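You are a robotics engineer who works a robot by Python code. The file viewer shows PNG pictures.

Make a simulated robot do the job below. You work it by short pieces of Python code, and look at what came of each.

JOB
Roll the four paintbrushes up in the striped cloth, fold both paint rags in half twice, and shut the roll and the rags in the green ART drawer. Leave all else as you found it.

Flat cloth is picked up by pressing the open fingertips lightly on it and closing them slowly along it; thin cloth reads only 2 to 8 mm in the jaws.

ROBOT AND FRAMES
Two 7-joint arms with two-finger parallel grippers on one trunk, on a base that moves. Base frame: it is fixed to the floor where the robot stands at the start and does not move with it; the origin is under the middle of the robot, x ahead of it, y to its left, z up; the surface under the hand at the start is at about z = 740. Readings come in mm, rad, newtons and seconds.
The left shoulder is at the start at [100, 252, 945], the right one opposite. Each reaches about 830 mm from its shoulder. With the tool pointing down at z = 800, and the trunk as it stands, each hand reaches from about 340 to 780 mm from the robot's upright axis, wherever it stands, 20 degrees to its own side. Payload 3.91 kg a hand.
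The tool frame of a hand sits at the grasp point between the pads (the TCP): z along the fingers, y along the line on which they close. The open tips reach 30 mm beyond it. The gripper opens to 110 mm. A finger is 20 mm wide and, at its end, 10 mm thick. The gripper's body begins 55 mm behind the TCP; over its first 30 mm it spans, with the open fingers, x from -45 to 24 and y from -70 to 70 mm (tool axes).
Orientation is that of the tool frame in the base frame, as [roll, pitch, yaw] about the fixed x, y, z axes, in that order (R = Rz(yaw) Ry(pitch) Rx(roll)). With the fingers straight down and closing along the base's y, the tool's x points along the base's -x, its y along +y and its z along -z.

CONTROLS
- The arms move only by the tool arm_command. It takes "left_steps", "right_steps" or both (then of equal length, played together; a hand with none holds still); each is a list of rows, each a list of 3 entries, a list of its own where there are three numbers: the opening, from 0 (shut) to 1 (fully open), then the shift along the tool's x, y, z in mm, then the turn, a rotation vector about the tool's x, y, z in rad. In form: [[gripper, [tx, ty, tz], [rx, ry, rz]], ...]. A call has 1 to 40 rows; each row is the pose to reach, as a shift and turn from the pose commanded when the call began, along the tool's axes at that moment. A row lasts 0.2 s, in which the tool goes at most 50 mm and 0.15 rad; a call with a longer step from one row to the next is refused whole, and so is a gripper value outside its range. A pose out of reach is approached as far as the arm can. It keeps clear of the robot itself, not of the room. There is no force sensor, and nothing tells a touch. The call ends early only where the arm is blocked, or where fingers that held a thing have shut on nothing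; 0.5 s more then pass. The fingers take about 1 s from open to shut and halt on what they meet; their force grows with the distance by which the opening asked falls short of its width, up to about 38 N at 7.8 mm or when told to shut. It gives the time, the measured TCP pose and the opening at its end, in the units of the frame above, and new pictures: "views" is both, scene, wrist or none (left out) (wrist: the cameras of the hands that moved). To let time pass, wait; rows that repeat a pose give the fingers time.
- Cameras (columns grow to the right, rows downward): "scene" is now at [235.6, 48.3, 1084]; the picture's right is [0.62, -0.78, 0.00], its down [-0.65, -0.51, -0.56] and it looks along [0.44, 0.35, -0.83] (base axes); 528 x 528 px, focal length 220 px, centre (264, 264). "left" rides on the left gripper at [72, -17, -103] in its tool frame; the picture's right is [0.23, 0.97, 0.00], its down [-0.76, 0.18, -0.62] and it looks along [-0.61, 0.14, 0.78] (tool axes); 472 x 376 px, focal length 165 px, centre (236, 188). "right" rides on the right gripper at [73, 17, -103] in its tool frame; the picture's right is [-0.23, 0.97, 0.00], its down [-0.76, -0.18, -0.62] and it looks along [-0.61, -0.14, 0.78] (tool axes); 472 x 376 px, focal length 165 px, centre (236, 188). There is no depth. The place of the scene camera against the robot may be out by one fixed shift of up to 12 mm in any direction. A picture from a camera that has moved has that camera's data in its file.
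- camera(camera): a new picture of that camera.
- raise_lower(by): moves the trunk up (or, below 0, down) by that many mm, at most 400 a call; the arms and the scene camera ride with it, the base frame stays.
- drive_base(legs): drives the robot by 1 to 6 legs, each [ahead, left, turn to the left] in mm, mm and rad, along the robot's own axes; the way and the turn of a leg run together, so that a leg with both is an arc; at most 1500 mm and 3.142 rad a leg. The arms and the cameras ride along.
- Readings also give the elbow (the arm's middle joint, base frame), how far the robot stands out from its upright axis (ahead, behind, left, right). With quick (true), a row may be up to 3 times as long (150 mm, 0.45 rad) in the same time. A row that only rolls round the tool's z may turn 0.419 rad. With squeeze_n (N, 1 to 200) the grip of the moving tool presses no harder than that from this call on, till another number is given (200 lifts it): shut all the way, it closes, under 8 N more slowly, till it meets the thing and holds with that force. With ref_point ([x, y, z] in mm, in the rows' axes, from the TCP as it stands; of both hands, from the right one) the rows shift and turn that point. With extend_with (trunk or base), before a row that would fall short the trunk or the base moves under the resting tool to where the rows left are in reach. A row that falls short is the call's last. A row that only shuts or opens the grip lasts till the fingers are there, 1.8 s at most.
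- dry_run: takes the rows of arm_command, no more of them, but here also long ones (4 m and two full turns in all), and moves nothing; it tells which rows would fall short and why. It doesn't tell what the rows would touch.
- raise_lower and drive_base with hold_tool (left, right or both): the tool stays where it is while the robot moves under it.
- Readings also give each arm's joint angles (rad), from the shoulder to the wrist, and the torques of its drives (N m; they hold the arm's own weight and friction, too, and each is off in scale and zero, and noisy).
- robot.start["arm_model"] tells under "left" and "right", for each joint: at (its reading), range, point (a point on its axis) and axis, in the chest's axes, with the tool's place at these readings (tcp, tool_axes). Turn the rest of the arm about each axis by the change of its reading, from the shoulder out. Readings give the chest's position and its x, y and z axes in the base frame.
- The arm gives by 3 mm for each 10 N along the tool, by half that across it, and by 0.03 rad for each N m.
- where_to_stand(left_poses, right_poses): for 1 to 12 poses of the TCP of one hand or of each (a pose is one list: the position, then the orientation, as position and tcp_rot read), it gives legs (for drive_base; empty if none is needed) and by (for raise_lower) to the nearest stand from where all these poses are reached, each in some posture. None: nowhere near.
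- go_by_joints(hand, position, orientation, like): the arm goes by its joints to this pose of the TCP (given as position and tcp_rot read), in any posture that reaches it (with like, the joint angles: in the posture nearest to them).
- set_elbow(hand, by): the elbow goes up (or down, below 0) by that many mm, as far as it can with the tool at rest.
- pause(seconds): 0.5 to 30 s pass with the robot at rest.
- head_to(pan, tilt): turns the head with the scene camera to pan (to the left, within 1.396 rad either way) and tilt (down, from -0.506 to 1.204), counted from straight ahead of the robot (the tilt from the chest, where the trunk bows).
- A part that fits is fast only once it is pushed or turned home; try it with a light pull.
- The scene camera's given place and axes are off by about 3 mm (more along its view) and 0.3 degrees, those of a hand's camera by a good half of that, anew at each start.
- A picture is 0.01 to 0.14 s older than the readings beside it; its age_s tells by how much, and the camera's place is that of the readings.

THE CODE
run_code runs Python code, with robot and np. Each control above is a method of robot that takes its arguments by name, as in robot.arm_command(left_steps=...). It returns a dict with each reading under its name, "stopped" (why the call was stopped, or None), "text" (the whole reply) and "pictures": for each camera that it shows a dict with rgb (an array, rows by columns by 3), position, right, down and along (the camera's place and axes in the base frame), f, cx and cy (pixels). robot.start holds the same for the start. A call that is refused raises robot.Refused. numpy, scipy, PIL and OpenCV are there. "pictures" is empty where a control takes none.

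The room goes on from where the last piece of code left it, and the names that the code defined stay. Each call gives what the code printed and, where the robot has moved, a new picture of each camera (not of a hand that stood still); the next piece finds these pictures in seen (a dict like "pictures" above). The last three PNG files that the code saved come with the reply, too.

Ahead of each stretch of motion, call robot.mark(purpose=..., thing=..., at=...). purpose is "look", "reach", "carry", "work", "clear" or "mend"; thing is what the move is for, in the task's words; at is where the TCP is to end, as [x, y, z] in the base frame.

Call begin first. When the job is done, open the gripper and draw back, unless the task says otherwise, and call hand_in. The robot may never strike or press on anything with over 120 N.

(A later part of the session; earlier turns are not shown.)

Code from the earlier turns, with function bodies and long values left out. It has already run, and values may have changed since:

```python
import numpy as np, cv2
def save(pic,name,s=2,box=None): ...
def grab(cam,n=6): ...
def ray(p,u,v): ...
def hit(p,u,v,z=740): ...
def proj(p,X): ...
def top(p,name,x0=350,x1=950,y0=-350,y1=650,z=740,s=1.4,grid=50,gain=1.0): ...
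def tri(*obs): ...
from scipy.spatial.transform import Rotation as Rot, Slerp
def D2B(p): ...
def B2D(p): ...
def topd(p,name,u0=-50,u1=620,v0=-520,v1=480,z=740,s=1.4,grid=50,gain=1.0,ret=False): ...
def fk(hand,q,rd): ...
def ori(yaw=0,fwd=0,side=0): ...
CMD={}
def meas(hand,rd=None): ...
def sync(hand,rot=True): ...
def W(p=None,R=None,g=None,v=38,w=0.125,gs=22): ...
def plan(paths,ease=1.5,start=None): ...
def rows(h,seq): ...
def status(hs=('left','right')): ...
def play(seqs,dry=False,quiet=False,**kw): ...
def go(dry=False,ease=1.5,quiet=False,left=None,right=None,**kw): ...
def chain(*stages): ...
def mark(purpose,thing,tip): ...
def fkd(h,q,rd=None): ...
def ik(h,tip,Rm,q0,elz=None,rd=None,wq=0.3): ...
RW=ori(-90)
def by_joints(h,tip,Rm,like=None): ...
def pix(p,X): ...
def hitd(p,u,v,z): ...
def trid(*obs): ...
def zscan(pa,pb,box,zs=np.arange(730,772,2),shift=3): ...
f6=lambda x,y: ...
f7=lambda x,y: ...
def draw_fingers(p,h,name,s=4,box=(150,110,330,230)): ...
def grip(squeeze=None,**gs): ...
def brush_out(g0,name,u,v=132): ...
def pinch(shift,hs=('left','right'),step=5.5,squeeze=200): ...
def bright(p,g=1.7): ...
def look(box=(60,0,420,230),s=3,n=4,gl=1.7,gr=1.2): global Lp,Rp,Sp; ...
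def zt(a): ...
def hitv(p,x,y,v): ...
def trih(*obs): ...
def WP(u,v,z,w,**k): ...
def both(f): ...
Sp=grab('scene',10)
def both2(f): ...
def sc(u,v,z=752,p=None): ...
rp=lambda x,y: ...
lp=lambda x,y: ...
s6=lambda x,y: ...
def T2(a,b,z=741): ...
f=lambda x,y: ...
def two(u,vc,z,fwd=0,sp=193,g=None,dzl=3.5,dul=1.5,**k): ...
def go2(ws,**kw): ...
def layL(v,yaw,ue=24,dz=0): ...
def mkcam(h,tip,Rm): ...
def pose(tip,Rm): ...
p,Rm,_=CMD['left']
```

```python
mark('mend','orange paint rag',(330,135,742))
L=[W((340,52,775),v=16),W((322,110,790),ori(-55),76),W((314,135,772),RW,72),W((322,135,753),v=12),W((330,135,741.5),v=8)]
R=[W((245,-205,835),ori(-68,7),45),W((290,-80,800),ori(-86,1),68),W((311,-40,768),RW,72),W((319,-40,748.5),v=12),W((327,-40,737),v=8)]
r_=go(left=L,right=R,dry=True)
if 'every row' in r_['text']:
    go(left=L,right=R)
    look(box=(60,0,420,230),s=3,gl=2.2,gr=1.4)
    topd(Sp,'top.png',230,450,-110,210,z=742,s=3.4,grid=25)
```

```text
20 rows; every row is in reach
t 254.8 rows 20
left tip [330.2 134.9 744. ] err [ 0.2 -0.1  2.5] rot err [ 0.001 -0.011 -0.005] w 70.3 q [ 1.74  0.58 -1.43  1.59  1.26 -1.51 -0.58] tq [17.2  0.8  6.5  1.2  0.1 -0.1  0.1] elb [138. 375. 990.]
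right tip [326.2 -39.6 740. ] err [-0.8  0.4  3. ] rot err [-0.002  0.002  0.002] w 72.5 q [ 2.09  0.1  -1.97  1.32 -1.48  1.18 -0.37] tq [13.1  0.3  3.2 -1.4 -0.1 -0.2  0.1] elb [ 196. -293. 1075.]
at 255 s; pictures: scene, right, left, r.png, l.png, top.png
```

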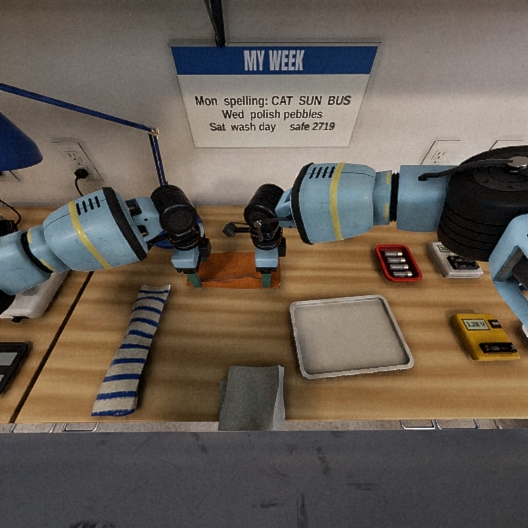

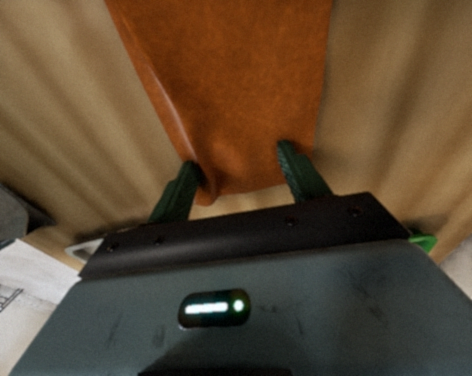

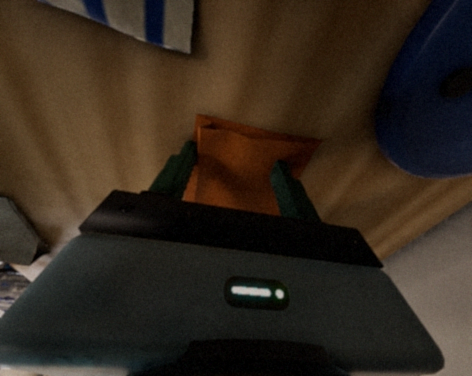

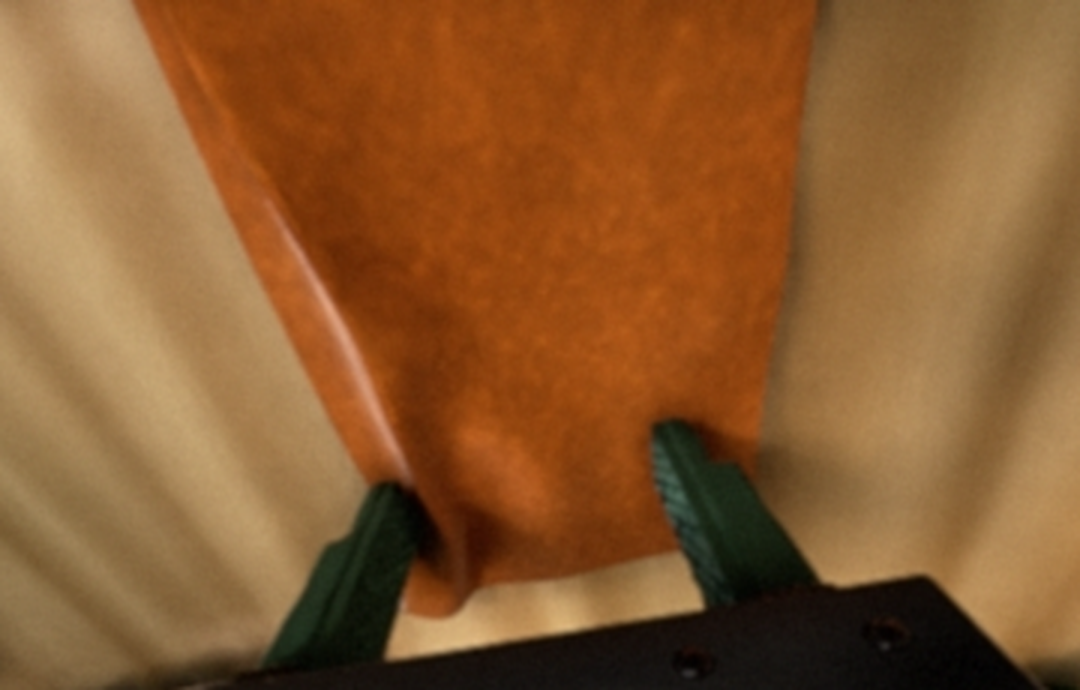

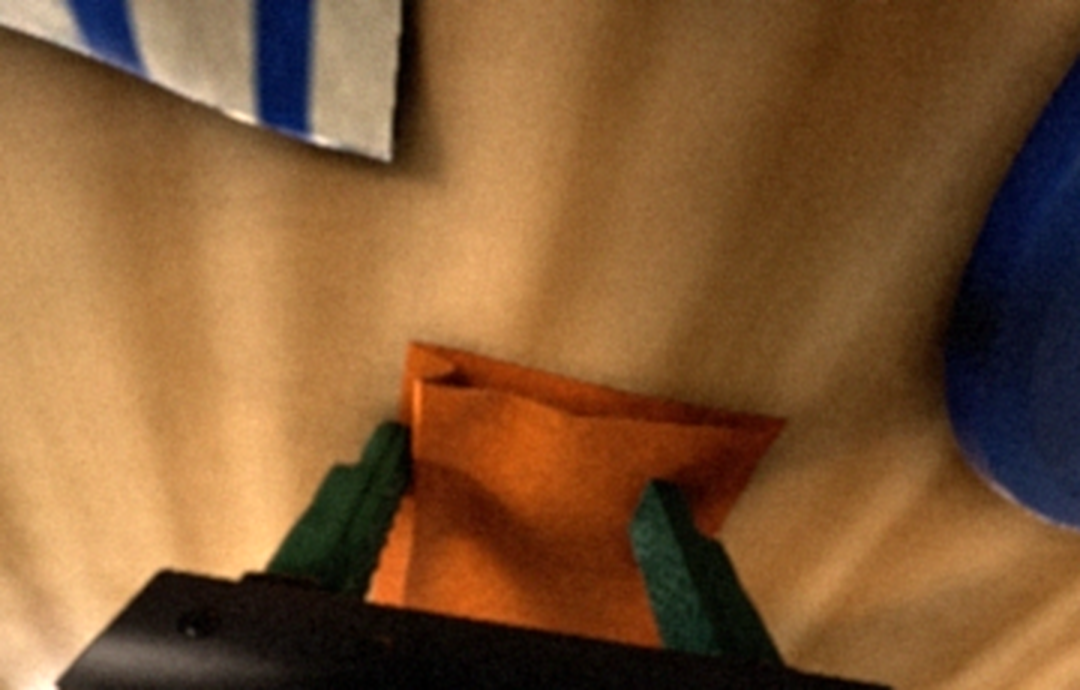

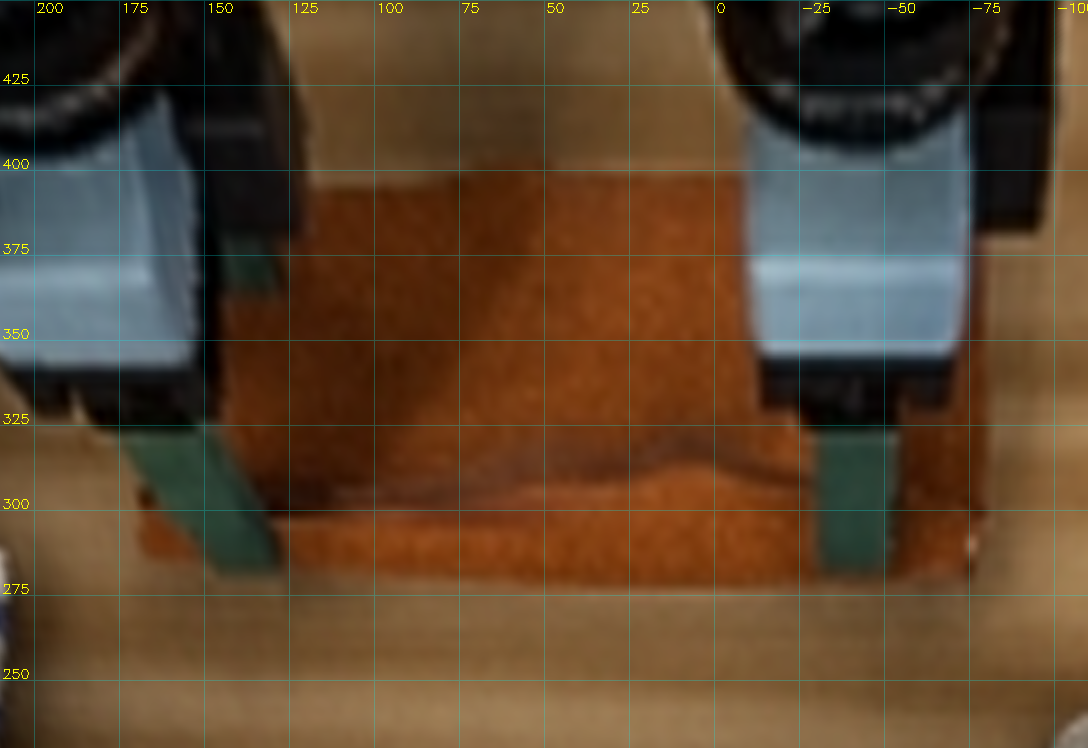

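```python
Lp=grab('left',12); Rp=grab('right',12)
save(bright(Lp,2.6),'l.png',8,(185,100,330,190))
save(bright(Rp,1.6),'r.png',8,(170,130,310,220))
for nm,(x,y) in dict(lower=(412,343),valley=(452,372),upper=(418,381),t1=(500,393),t2=(575,415),far=(785,420)).items():
    print(nm,hitv(Lp,60+x/3,y/3,168),hitd(Lp,60+x/3,y/3,743))
```

```text
lower [294.3 168.  748.3] [293.5 166.4 743. ]
valley [305.6 168.  762.3] [304.3 161.5 743. ]
upper [299.6 168.  772.3] [295.8 157.2 743. ]
t1 [316.8 168.  768.7] [317.6 158.8 743. ]
t2 [333.5 168.  771.8] [339.1 157.4 743. ]
far [399.3 168.  739.6] [397.1 169.  743. ]
at 255 s; pictures: l.png, r.png
```

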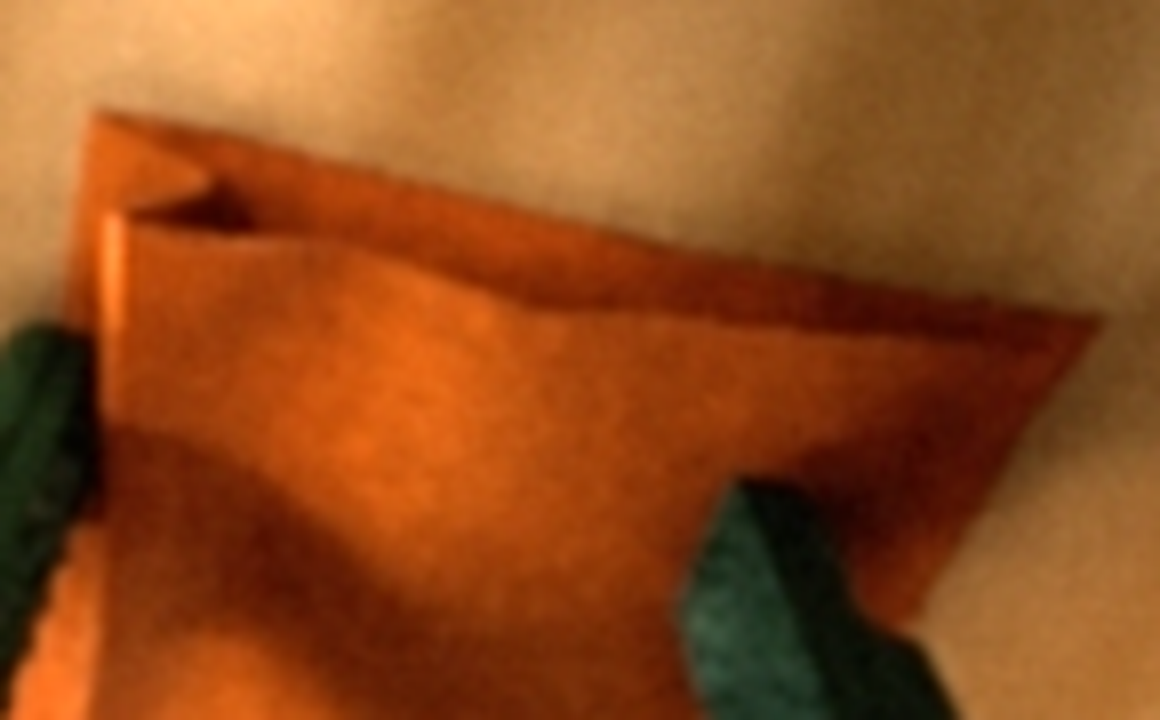

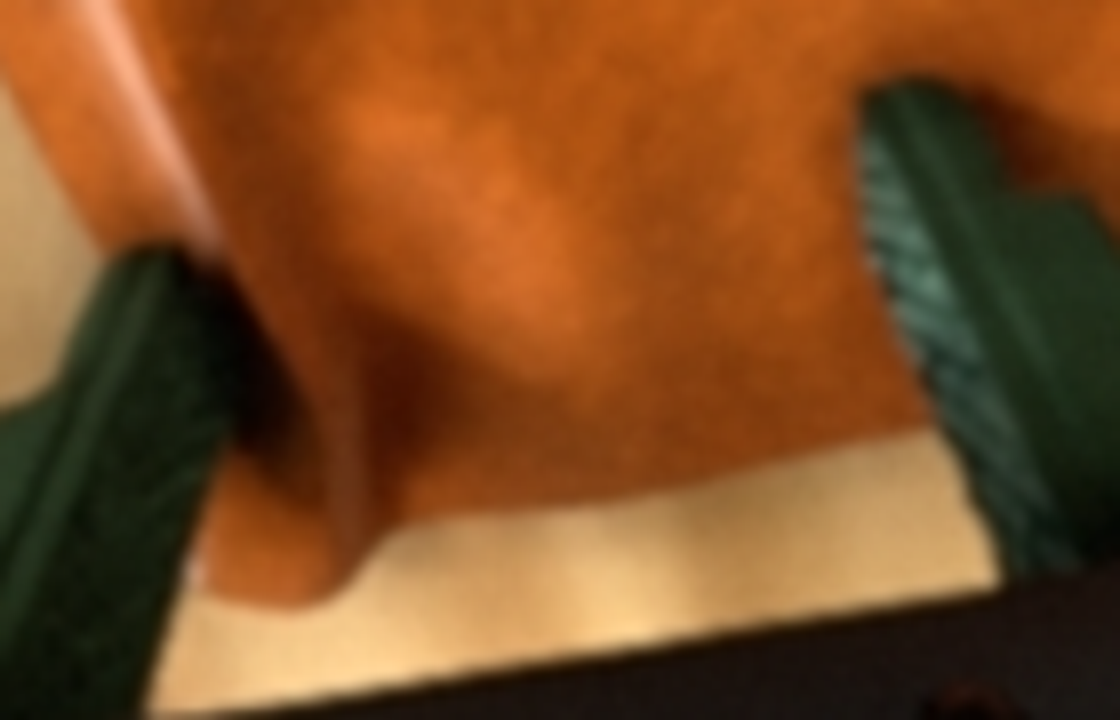

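```python
mark('mend','orange paint rag',(349,135,742))
RWl=Rot.from_rotvec([0,-0.013,0]).as_matrix()@RW
n=10; seqs={'left':[],'right':[]}
for i in range(n+1):
    t=max(0,i)/n
    seqs['left'].append((np.array([330+19.5*t,135,741.3]),RWl,71+39*t)); seqs['right'].append((np.array([327+19*t,-40,737.2]),RW,72+38*t))
play(seqs)
look(box=(60,0,420,230),s=3,gl=2.4,gr=1.5)
topd(Sp,'top.png',250,470,-110,210,z=742,s=3.4,grid=25)
```

```text
t 257.5 rows 11
left tip [349.7 135.4 743.4] err [0.2 0.4 2.1] rot err [ 0.002 -0.005 -0.003] w 109.8 q [ 1.74  0.55 -1.42  1.51  1.26 -1.5  -0.63] tq [17.5  0.3  6.8  0.2 -0.1 -0.2  0.1] elb [144. 366. 991.]
right tip [346.2 -39.6 739. ] err [0.2 0.4 1.8] rot err [ 0.002 -0.008  0.004] w 109.5 q [ 2.07  0.08 -1.96  1.23 -1.47  1.19 -0.44] tq [13.1  0.6  2.9 -1.5  0.2 -0.1  0. ] elb [ 196. -286. 1069.]
at 257 s; pictures: scene, right, left, r.png, l.png, top.png
```

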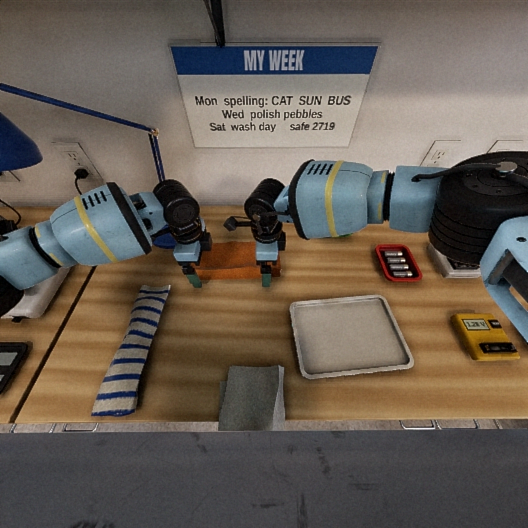

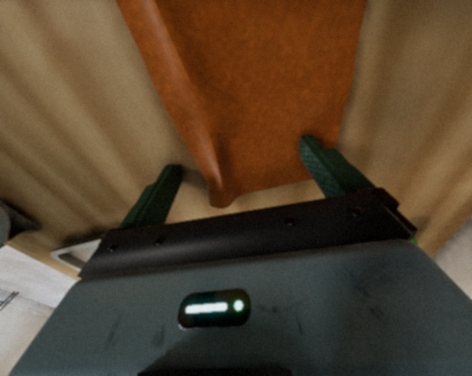

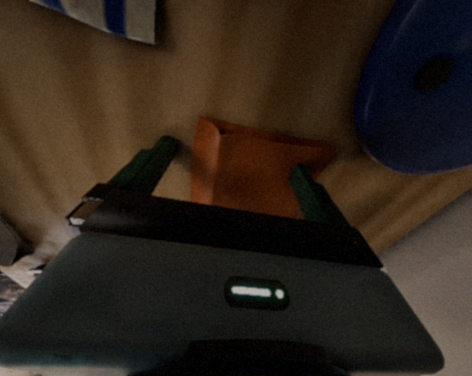

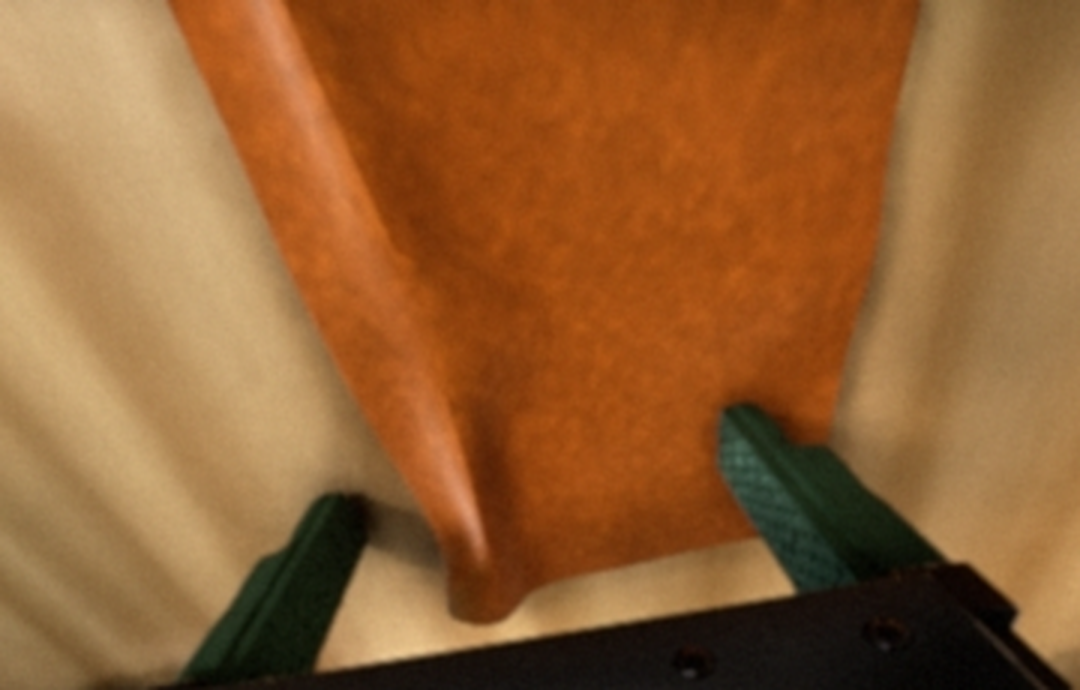

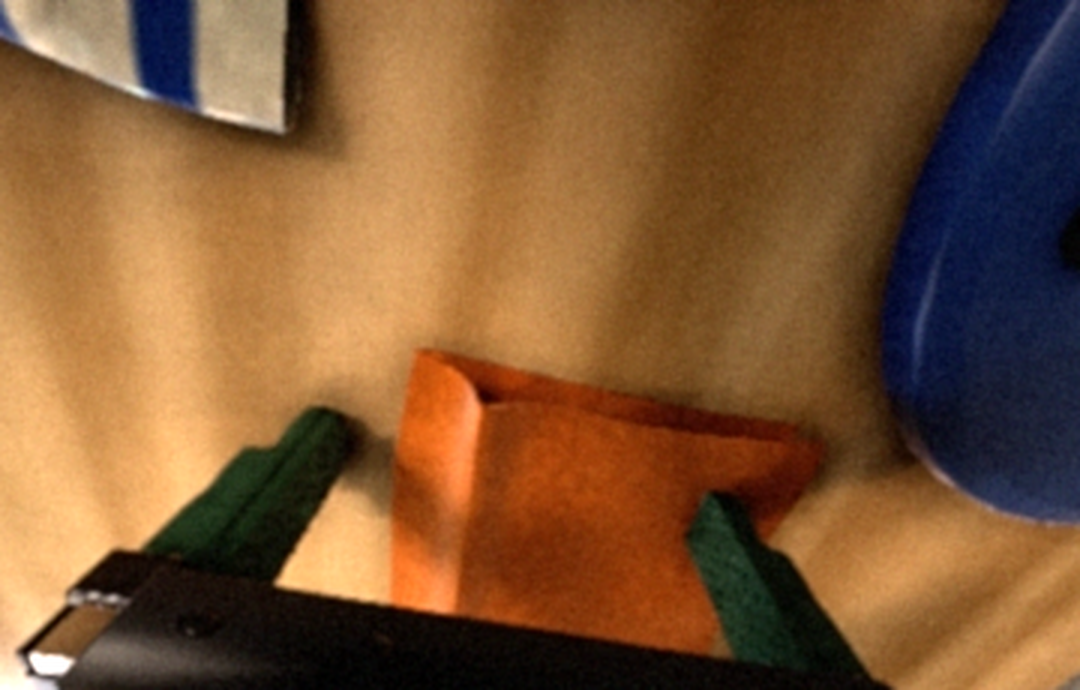

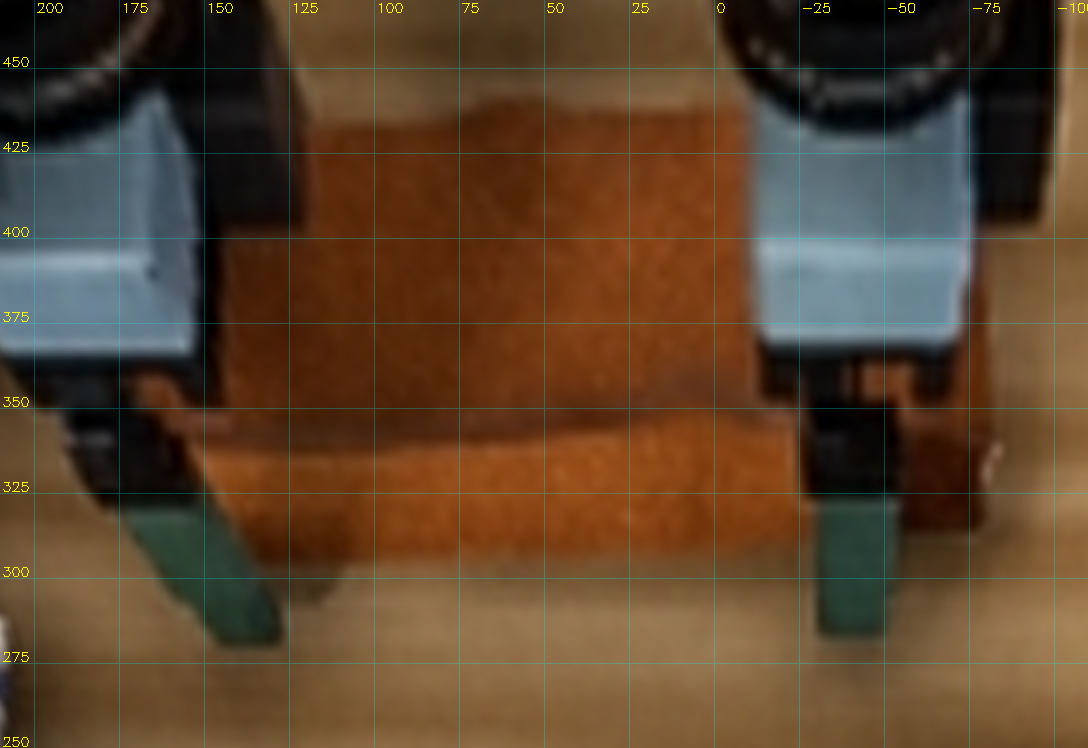

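```python
Lp=grab('left',12); Rp=grab('right',12); Sp=grab('scene',12)
save(bright(Lp,2.6),'l.png',7,(185,100,345,200))
save(bright(Rp,1.6),'r.png',5,(130,60,350,220))
for nm,(x,y) in dict(fold=(420,350),b2=(455,365),ridge=(480,400),t1=(520,400),t2=(640,425),botfar=(790,425),far=(822,445)).items():
    print(nm,hitv(Lp,60+x/3,y/3,168),hitd(Lp,60+x/3,y/3,743))
topd(bright(Rp,1.5),'topr.png',270,470,-110,60,z=740,s=4,grid=25)
```

```text
fold [316.  168.  750.3] [315.1 165.7 743. ]
b2 [325.  168.  755.4] [324.3 164.  743. ]
ridge [332.  168.  773.7] [332.1 156.3 743. ]
t1 [340.5 168.  768.7] [342.7 158.7 743. ]
t2 [368.6 168.  767.8] [377.1 159.1 743. ]
botfar [419.5 168.  741.9] [418.7 168.3 743. ]
far [423.8 168.  752.9] [431.2 164.9 743. ]
at 257 s; pictures: l.png, r.png, topr.png
```

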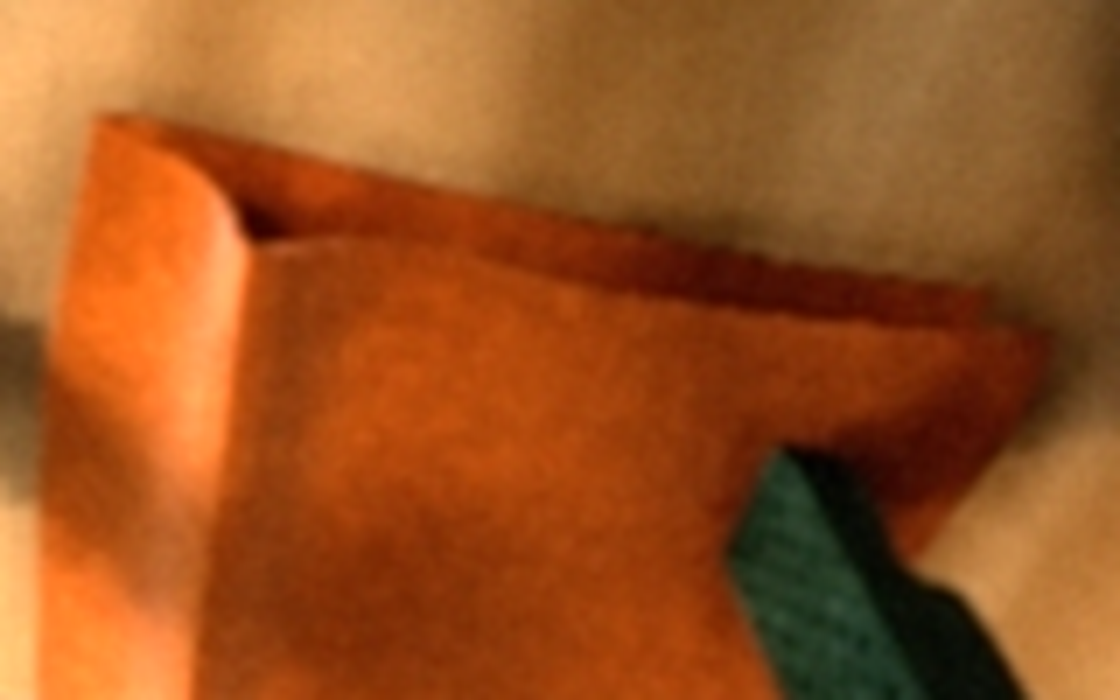

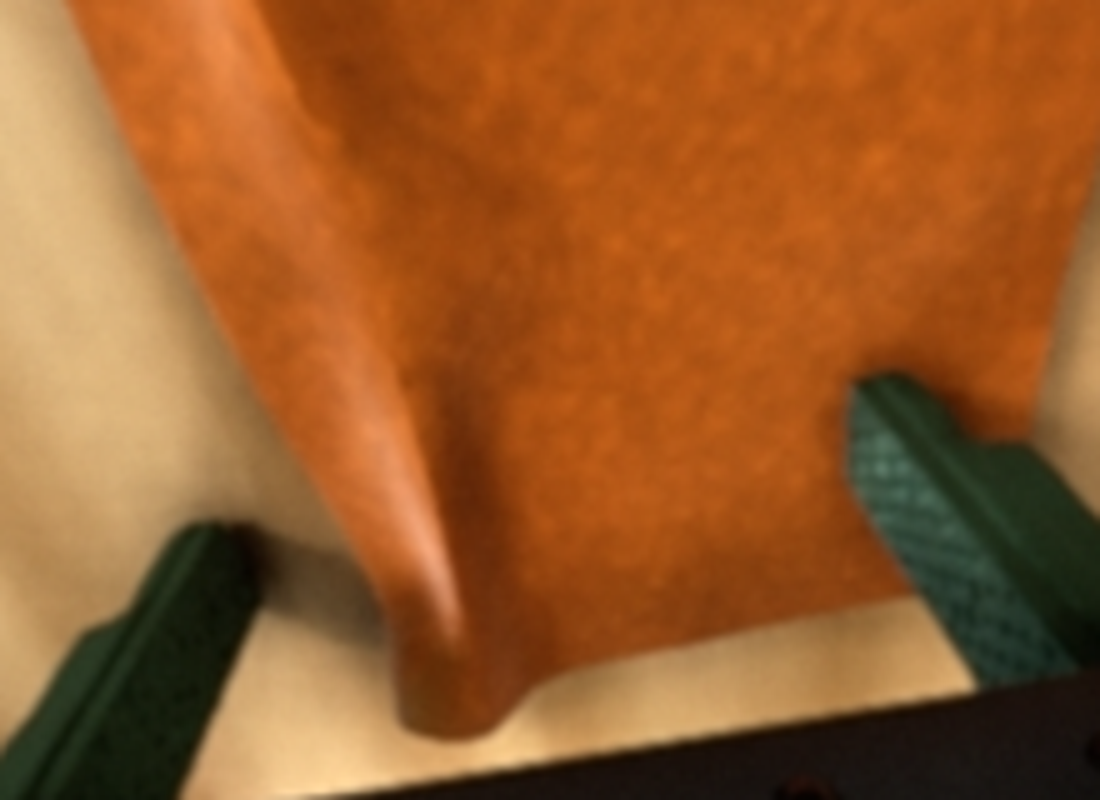

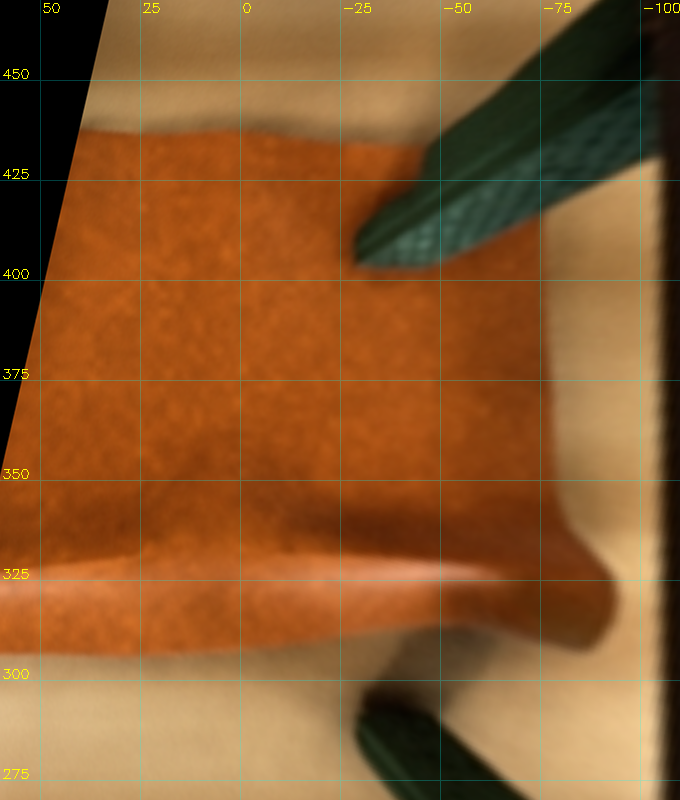

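```python
RWl=Rot.from_rotvec([0,-0.016,0]).as_matrix()@RW
RWr=Rot.from_rotvec([0,-0.012,0]).as_matrix()@RW
mark('mend','orange paint rag',(381,140,742))
L=[W((351,137,757),RWl,100,v=10),W((358,140,760),g=84,v=10),W((366,140,751),g=80,v=8),W((367,140,741.5),v=6)]
R=[W((348,-36,753),RWr,100,v=10),W((355,-32,756),g=84,v=10),W((364,-32,747),g=80,v=8),W((365,-32,737),v=6)]
go(left=L,right=R)
look(box=(60,0,420,230),s=3,gl=2.4,gr=1.5)
```

```text
t 259.4 rows 8
left tip [367.4 140.3 744.4] err [0.4 0.3 2.9] rot err [ 0.004 -0.002 -0.003] w 80.0 q [ 1.75  0.52 -1.41  1.43  1.26 -1.5  -0.69] tq [17.6 -0.1  6.4  0.5 -0.   0.   0. ] elb [148. 358. 992.]
right tip [364.9 -31.9 739.6] err [-0.1  0.1  2.6] rot err [0.002 0.    0.002] w 79.6 q [ 2.05  0.03 -1.94  1.1  -1.46  1.21 -0.51] tq [13.1 -0.3  3.  -1.8  0.1  0.  -0. ] elb [ 195. -270. 1063.]
at 259 s; pictures: scene, right, left, r.png, l.png
```

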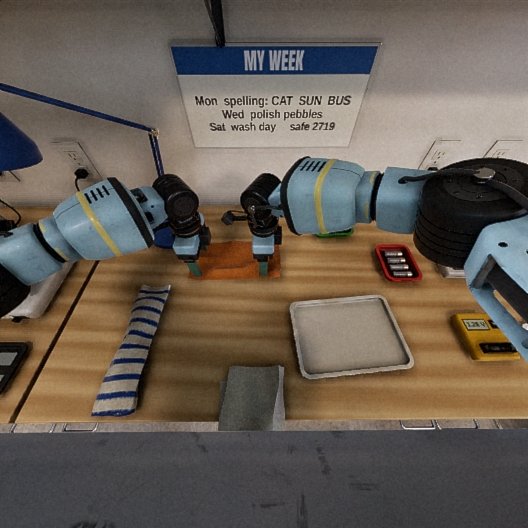

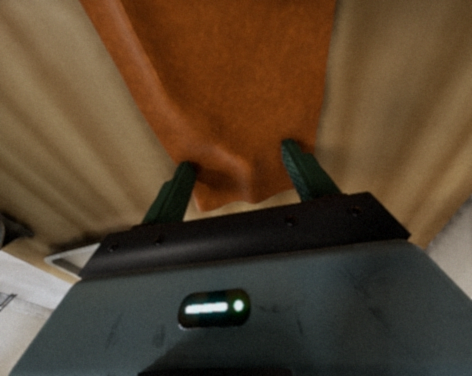

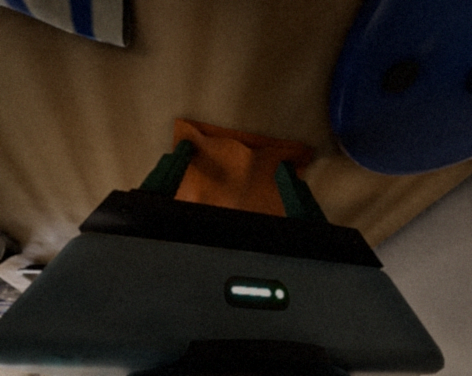

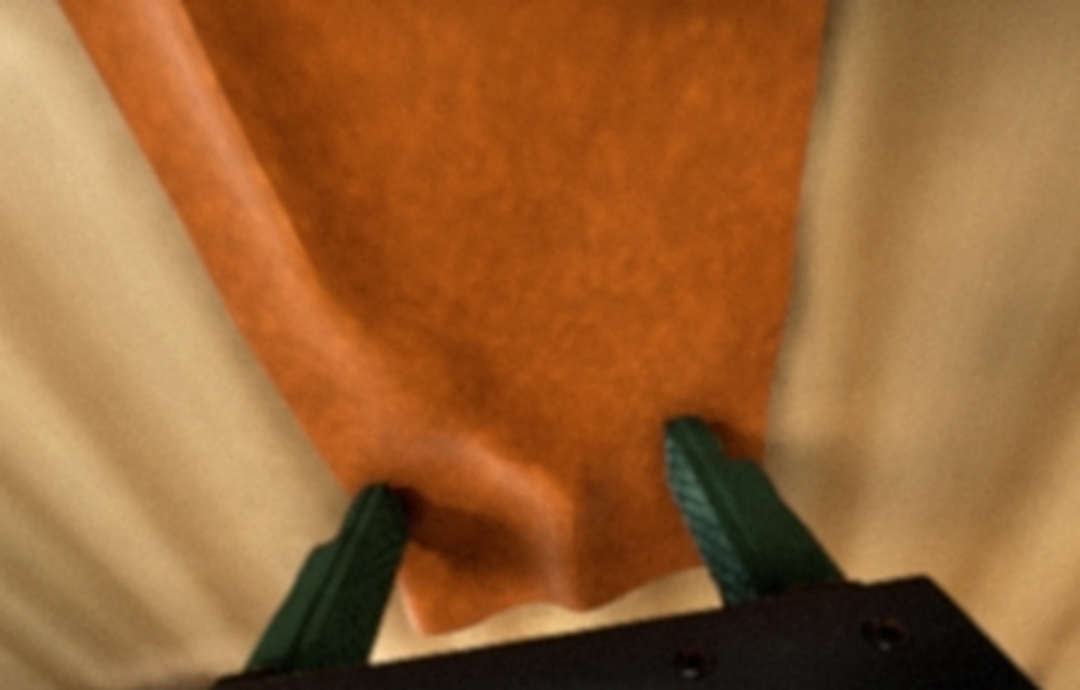

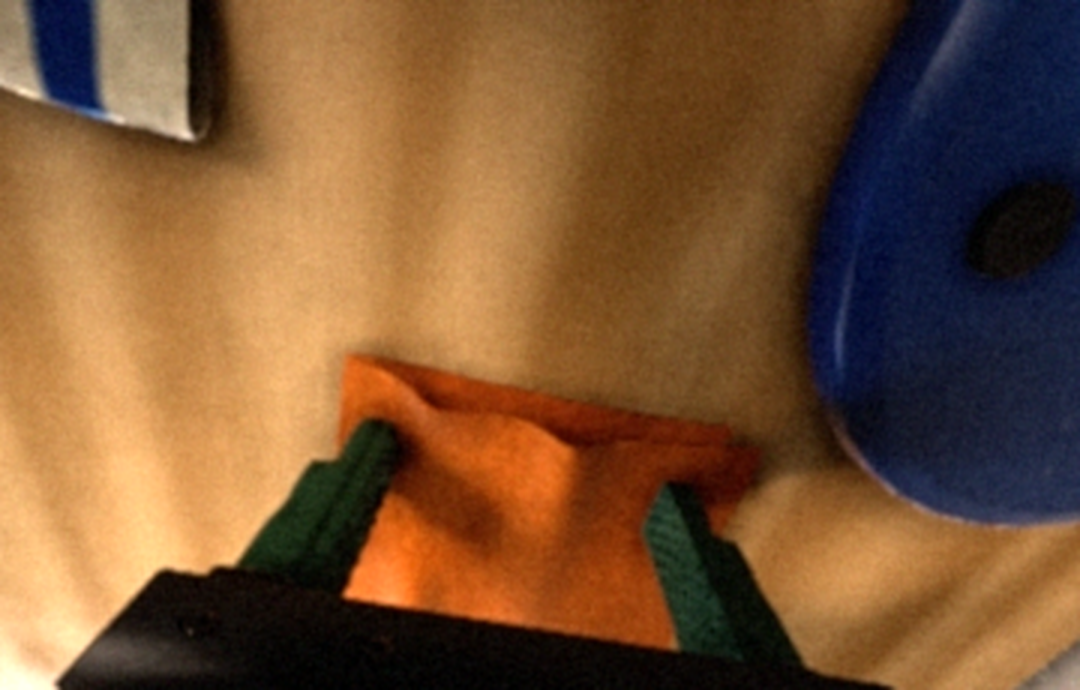

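```python
n=8; seqs={'left':[],'right':[]}
RWl2=Rot.from_rotvec([0,-0.02,0]).as_matrix()@RW
RWr2=Rot.from_rotvec([0,-0.014,0]).as_matrix()@RW
for i in range(1,n+1):
    t=i/n
    seqs['left'].append((np.array([367+15*t,140,741.6]),RWl2,80+30*t)); seqs['right'].append((np.array([365+15*t,-32,737.2]),RWr2,80+30*t))
play(seqs)
look(box=(100,40,400,230),s=3.6,gl=2.4,gr=1.5,n=8)
topd(Sp,'top.png',270,490,-110,210,z=742,s=3.4,grid=25)
```

```text
t 261.2 rows 8
left tip [381.1 139.9 744.4] err [-0.9 -0.1  2.8] rot err [ 0.005  0.006 -0.005] w 109.8 q [ 1.78  0.49 -1.43  1.35  1.28 -1.49 -0.73] tq [19.  -0.   6.6  0.1 -0.4  0.3  0. ] elb [155. 348. 996.]
right tip [379.1 -31.7 739. ] err [-0.9  0.3  1.8] rot err [0.004 0.008 0.002] w 110.0 q [ 2.04 -0.   -1.96  1.   -1.41  1.21 -0.58] tq [14.6 -0.2  3.2 -1.8 -0.1 -0.2  0.1] elb [ 195. -258. 1060.]
at 261 s; pictures: scene, right, left, r.png, l.png, top.png
```

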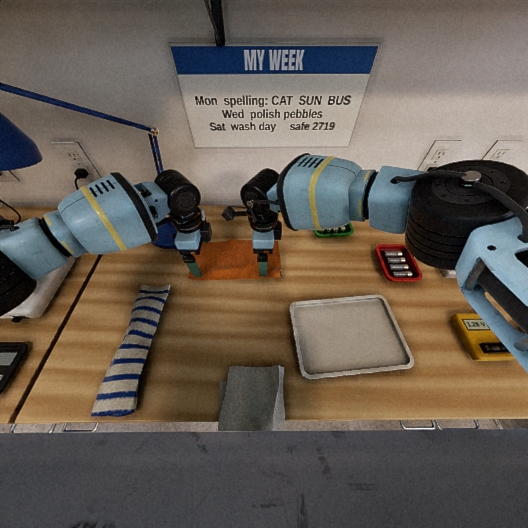

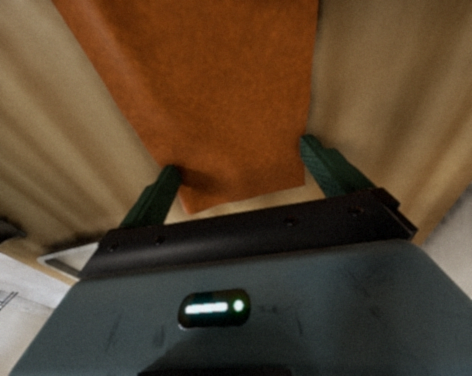

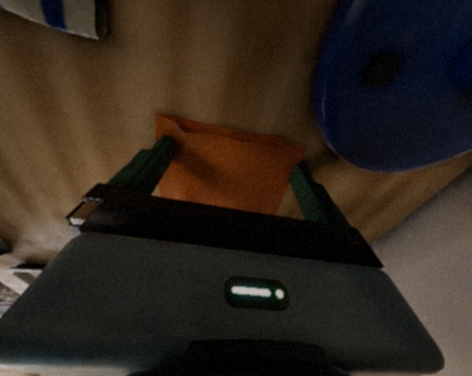

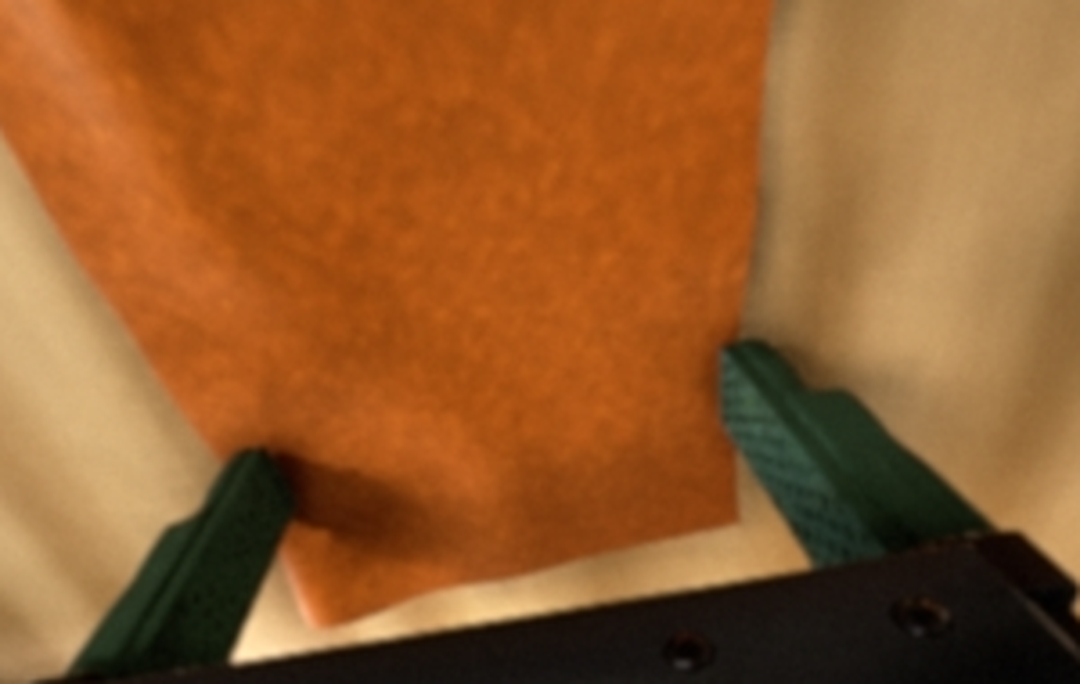

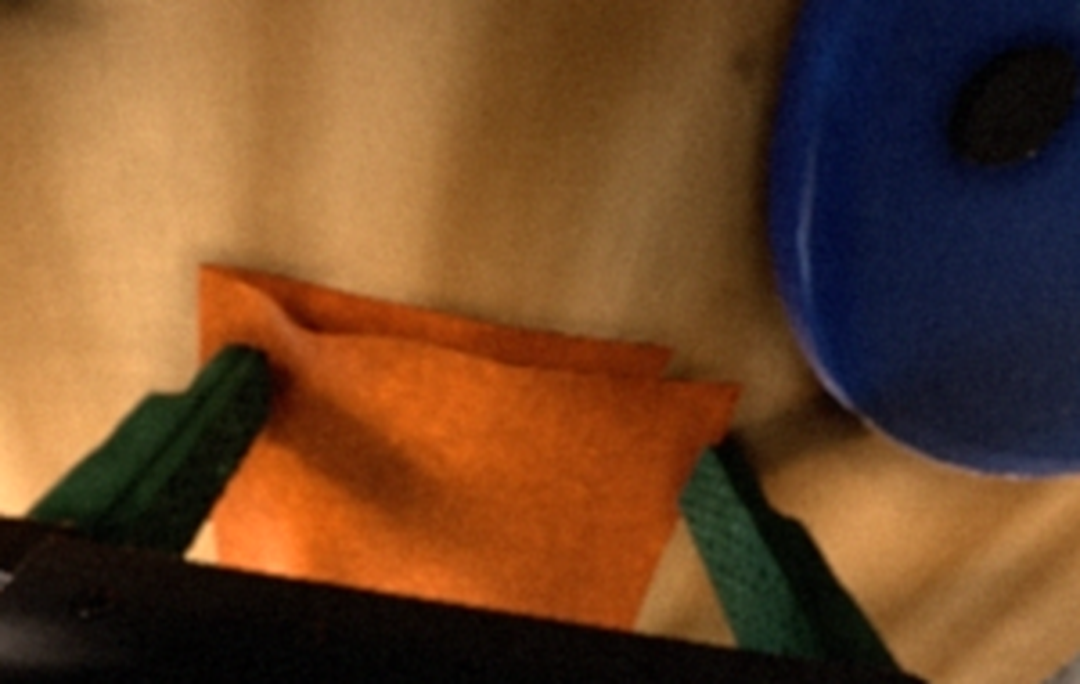

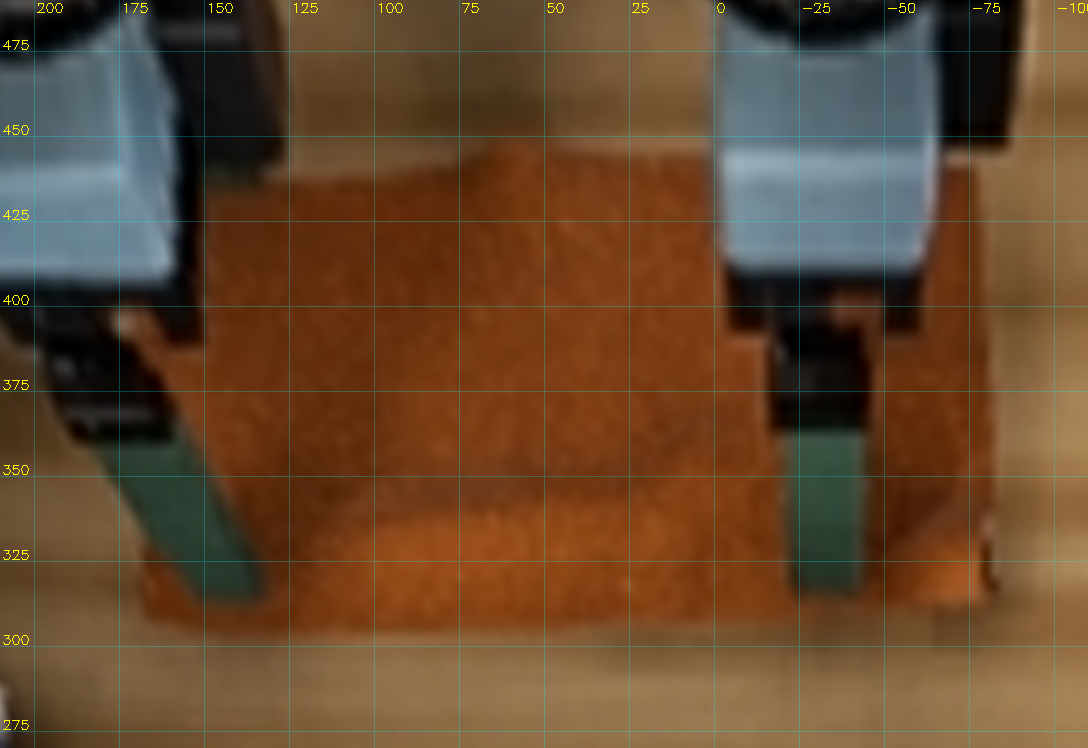

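```python
for nm,(x,y) in dict(fold=(202,266),botfar=(670,348),topfar=(740,385)).items():
    print(nm,hitv(Lp,100+x/3.6,40+y/3.6,168),hitd(Lp,100+x/3.6,40+y/3.6,744))
mark('reach','orange paint rag',(372,47,775))
L=[W((381,139,765),RW,v=14),W((378,105,785),ori(-55),98),W((372,48,778),ori(0),86)]
R=[W((378,-34,761),RW,v=14),W((335,-130,815),ori(-78,5),75),W((250,-250,850),ori(-55,10),45)]
r_=go(left=L,right=R,dry=True)
if 'every row' in r_['text']:
    go(left=L,right=R)
    look(box=(0,0,472,260),s=2.3,gl=2.2)
    topd(bright(Lp,2.4),'r.png',270,490,-110,210,z=744,s=3.4,grid=25)
    topd(Sp,'top.png',270,490,-110,210,z=742,s=3.4,grid=25)
```

```text
fold [317.1 168.  752. ] [314.1 165.2 744. ]
botfar [420.3 168.  736.8] [417.4 170.2 744. ]
topfar [433.4 168.  751.6] [437.6 165.4 744. ]
16 rows; every row is in reach
t 264.9 rows 16
left tip [372.   48.5 778.5] err [0.  0.5 0.5] rot err [-0.002  0.003  0.003] w 86.5 q [ 1.75  0.28 -1.29  1.3   1.2  -1.65  0.96] tq [20.5 -0.5  7.   1.9  0.  -0.1  0. ] elb [173. 283. 985.]
right tip [ 250.5 -250.2  850.2] err [ 0.5 -0.2  0.2] rot err [0.002 0.    0.   ] w 45.9 q [ 2.46  0.85 -2.07  2.17 -1.68  1.21 -0.87] tq [10.2 -2.   4.1 -1.8  0.   0.   0.1] elb [  93. -520. 1160.]
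at 265 s; pictures: scene, right, left, l.png, r.png, top.png
```

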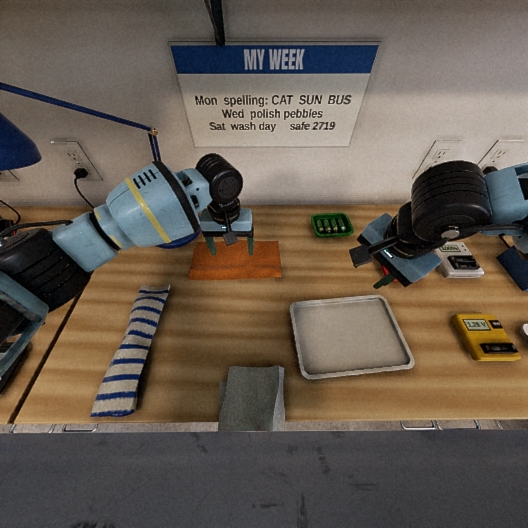

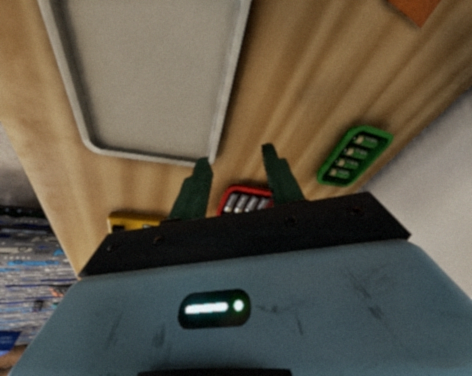

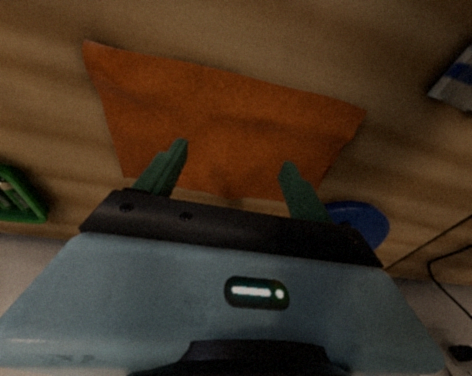

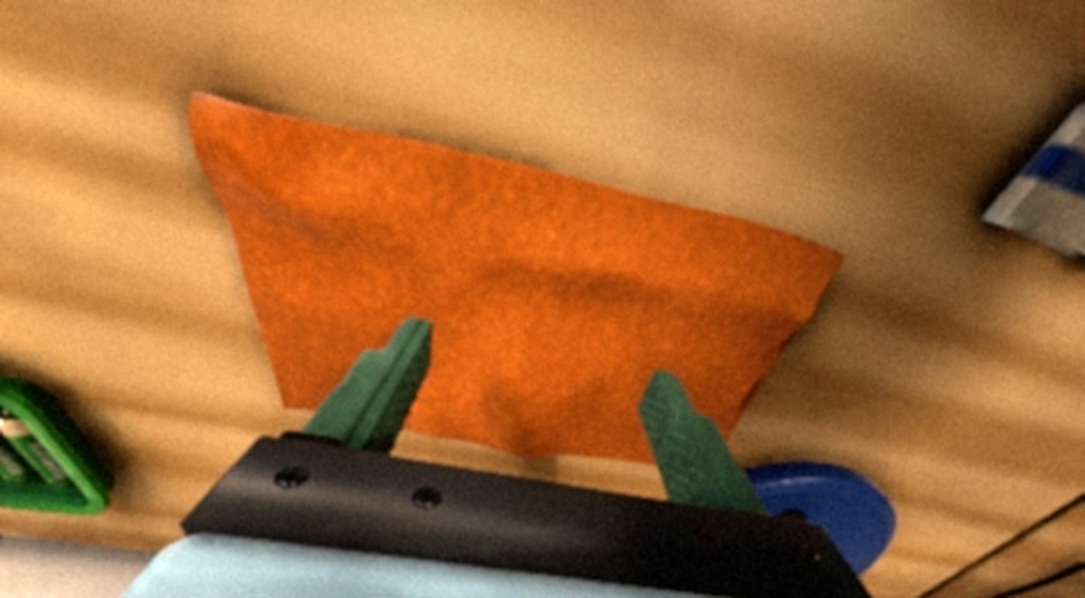

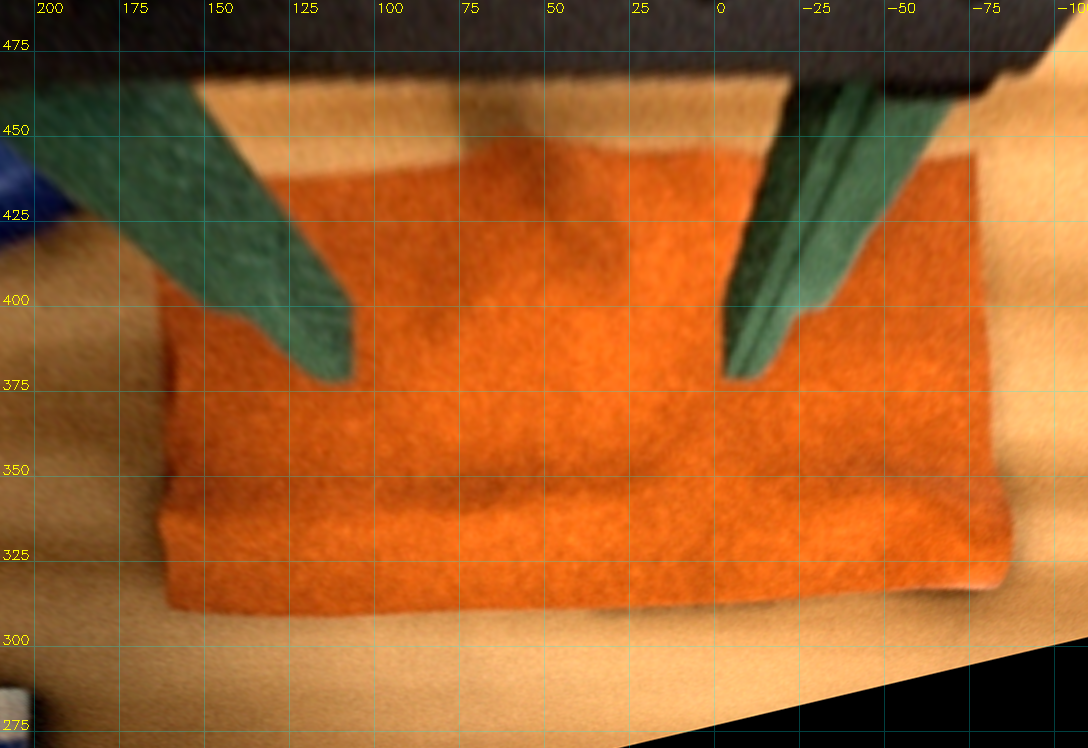

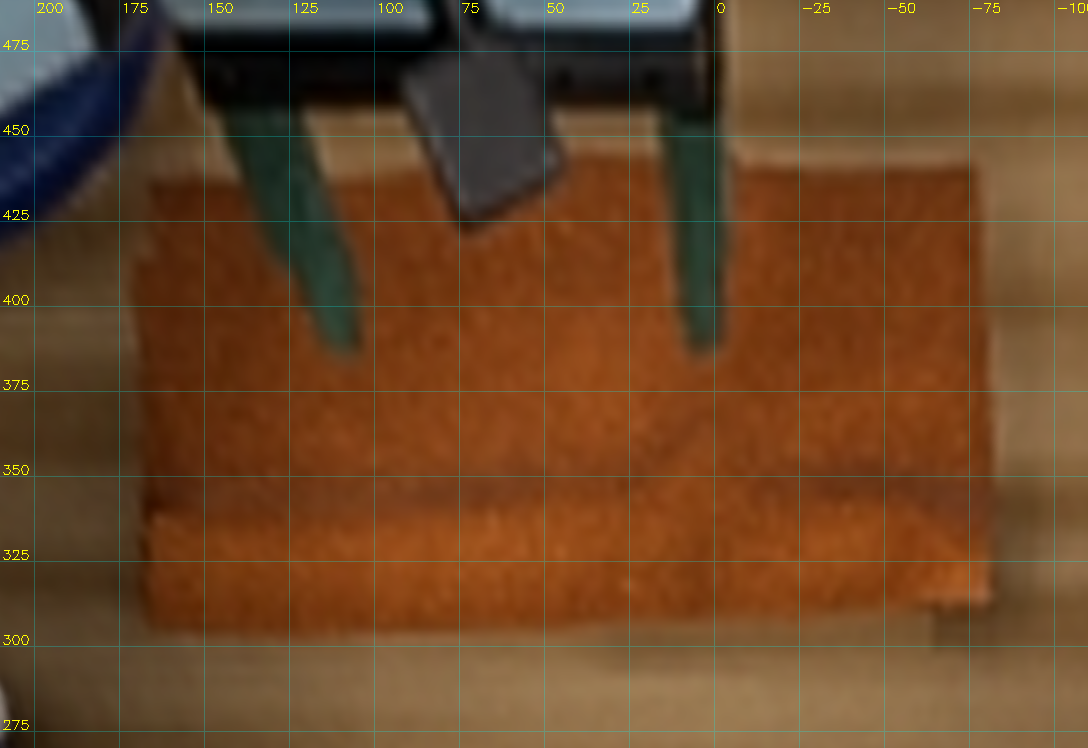

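```python
mark('work','orange paint rag',(369,42,741))
go(left=[W((369,42,756),ori(1.5),86,v=16),W((369,42,741),v=8)])
pinch({'left':[0,0,0]},hs=('left',),step=8)
look(box=(0,0,472,260),s=2.3,gl=2.2)
topd(Sp,'top.png',270,490,-110,210,z=742,s=3.4,grid=25)
```

```text
t 266.2 rows 5
left tip [369.   42.1 743.6] err [0.  0.1 2.6] rot err [-0.004 -0.002 -0.002] w 86.5 q [ 1.71  0.27 -1.33  1.27  1.18 -1.58  0.98] tq [18.6 -1.3  6.1  1.4  0.  -0.1  0. ] elb [169. 278. 972.]
t 271.4 rows 12
left tip [369.5  42.  743.7] err [0.5 0.  2.7] rot err [ 0.002 -0.002 -0.003] w 3.4 q [ 1.71  0.26 -1.33  1.27  1.17 -1.58  0.98] tq [18.5 -1.4  6.1  1.1 -0.1  0.1  0.1] elb [170. 277. 972.]
at 271 s; pictures: scene, left, r.png, l.png, top.png
```

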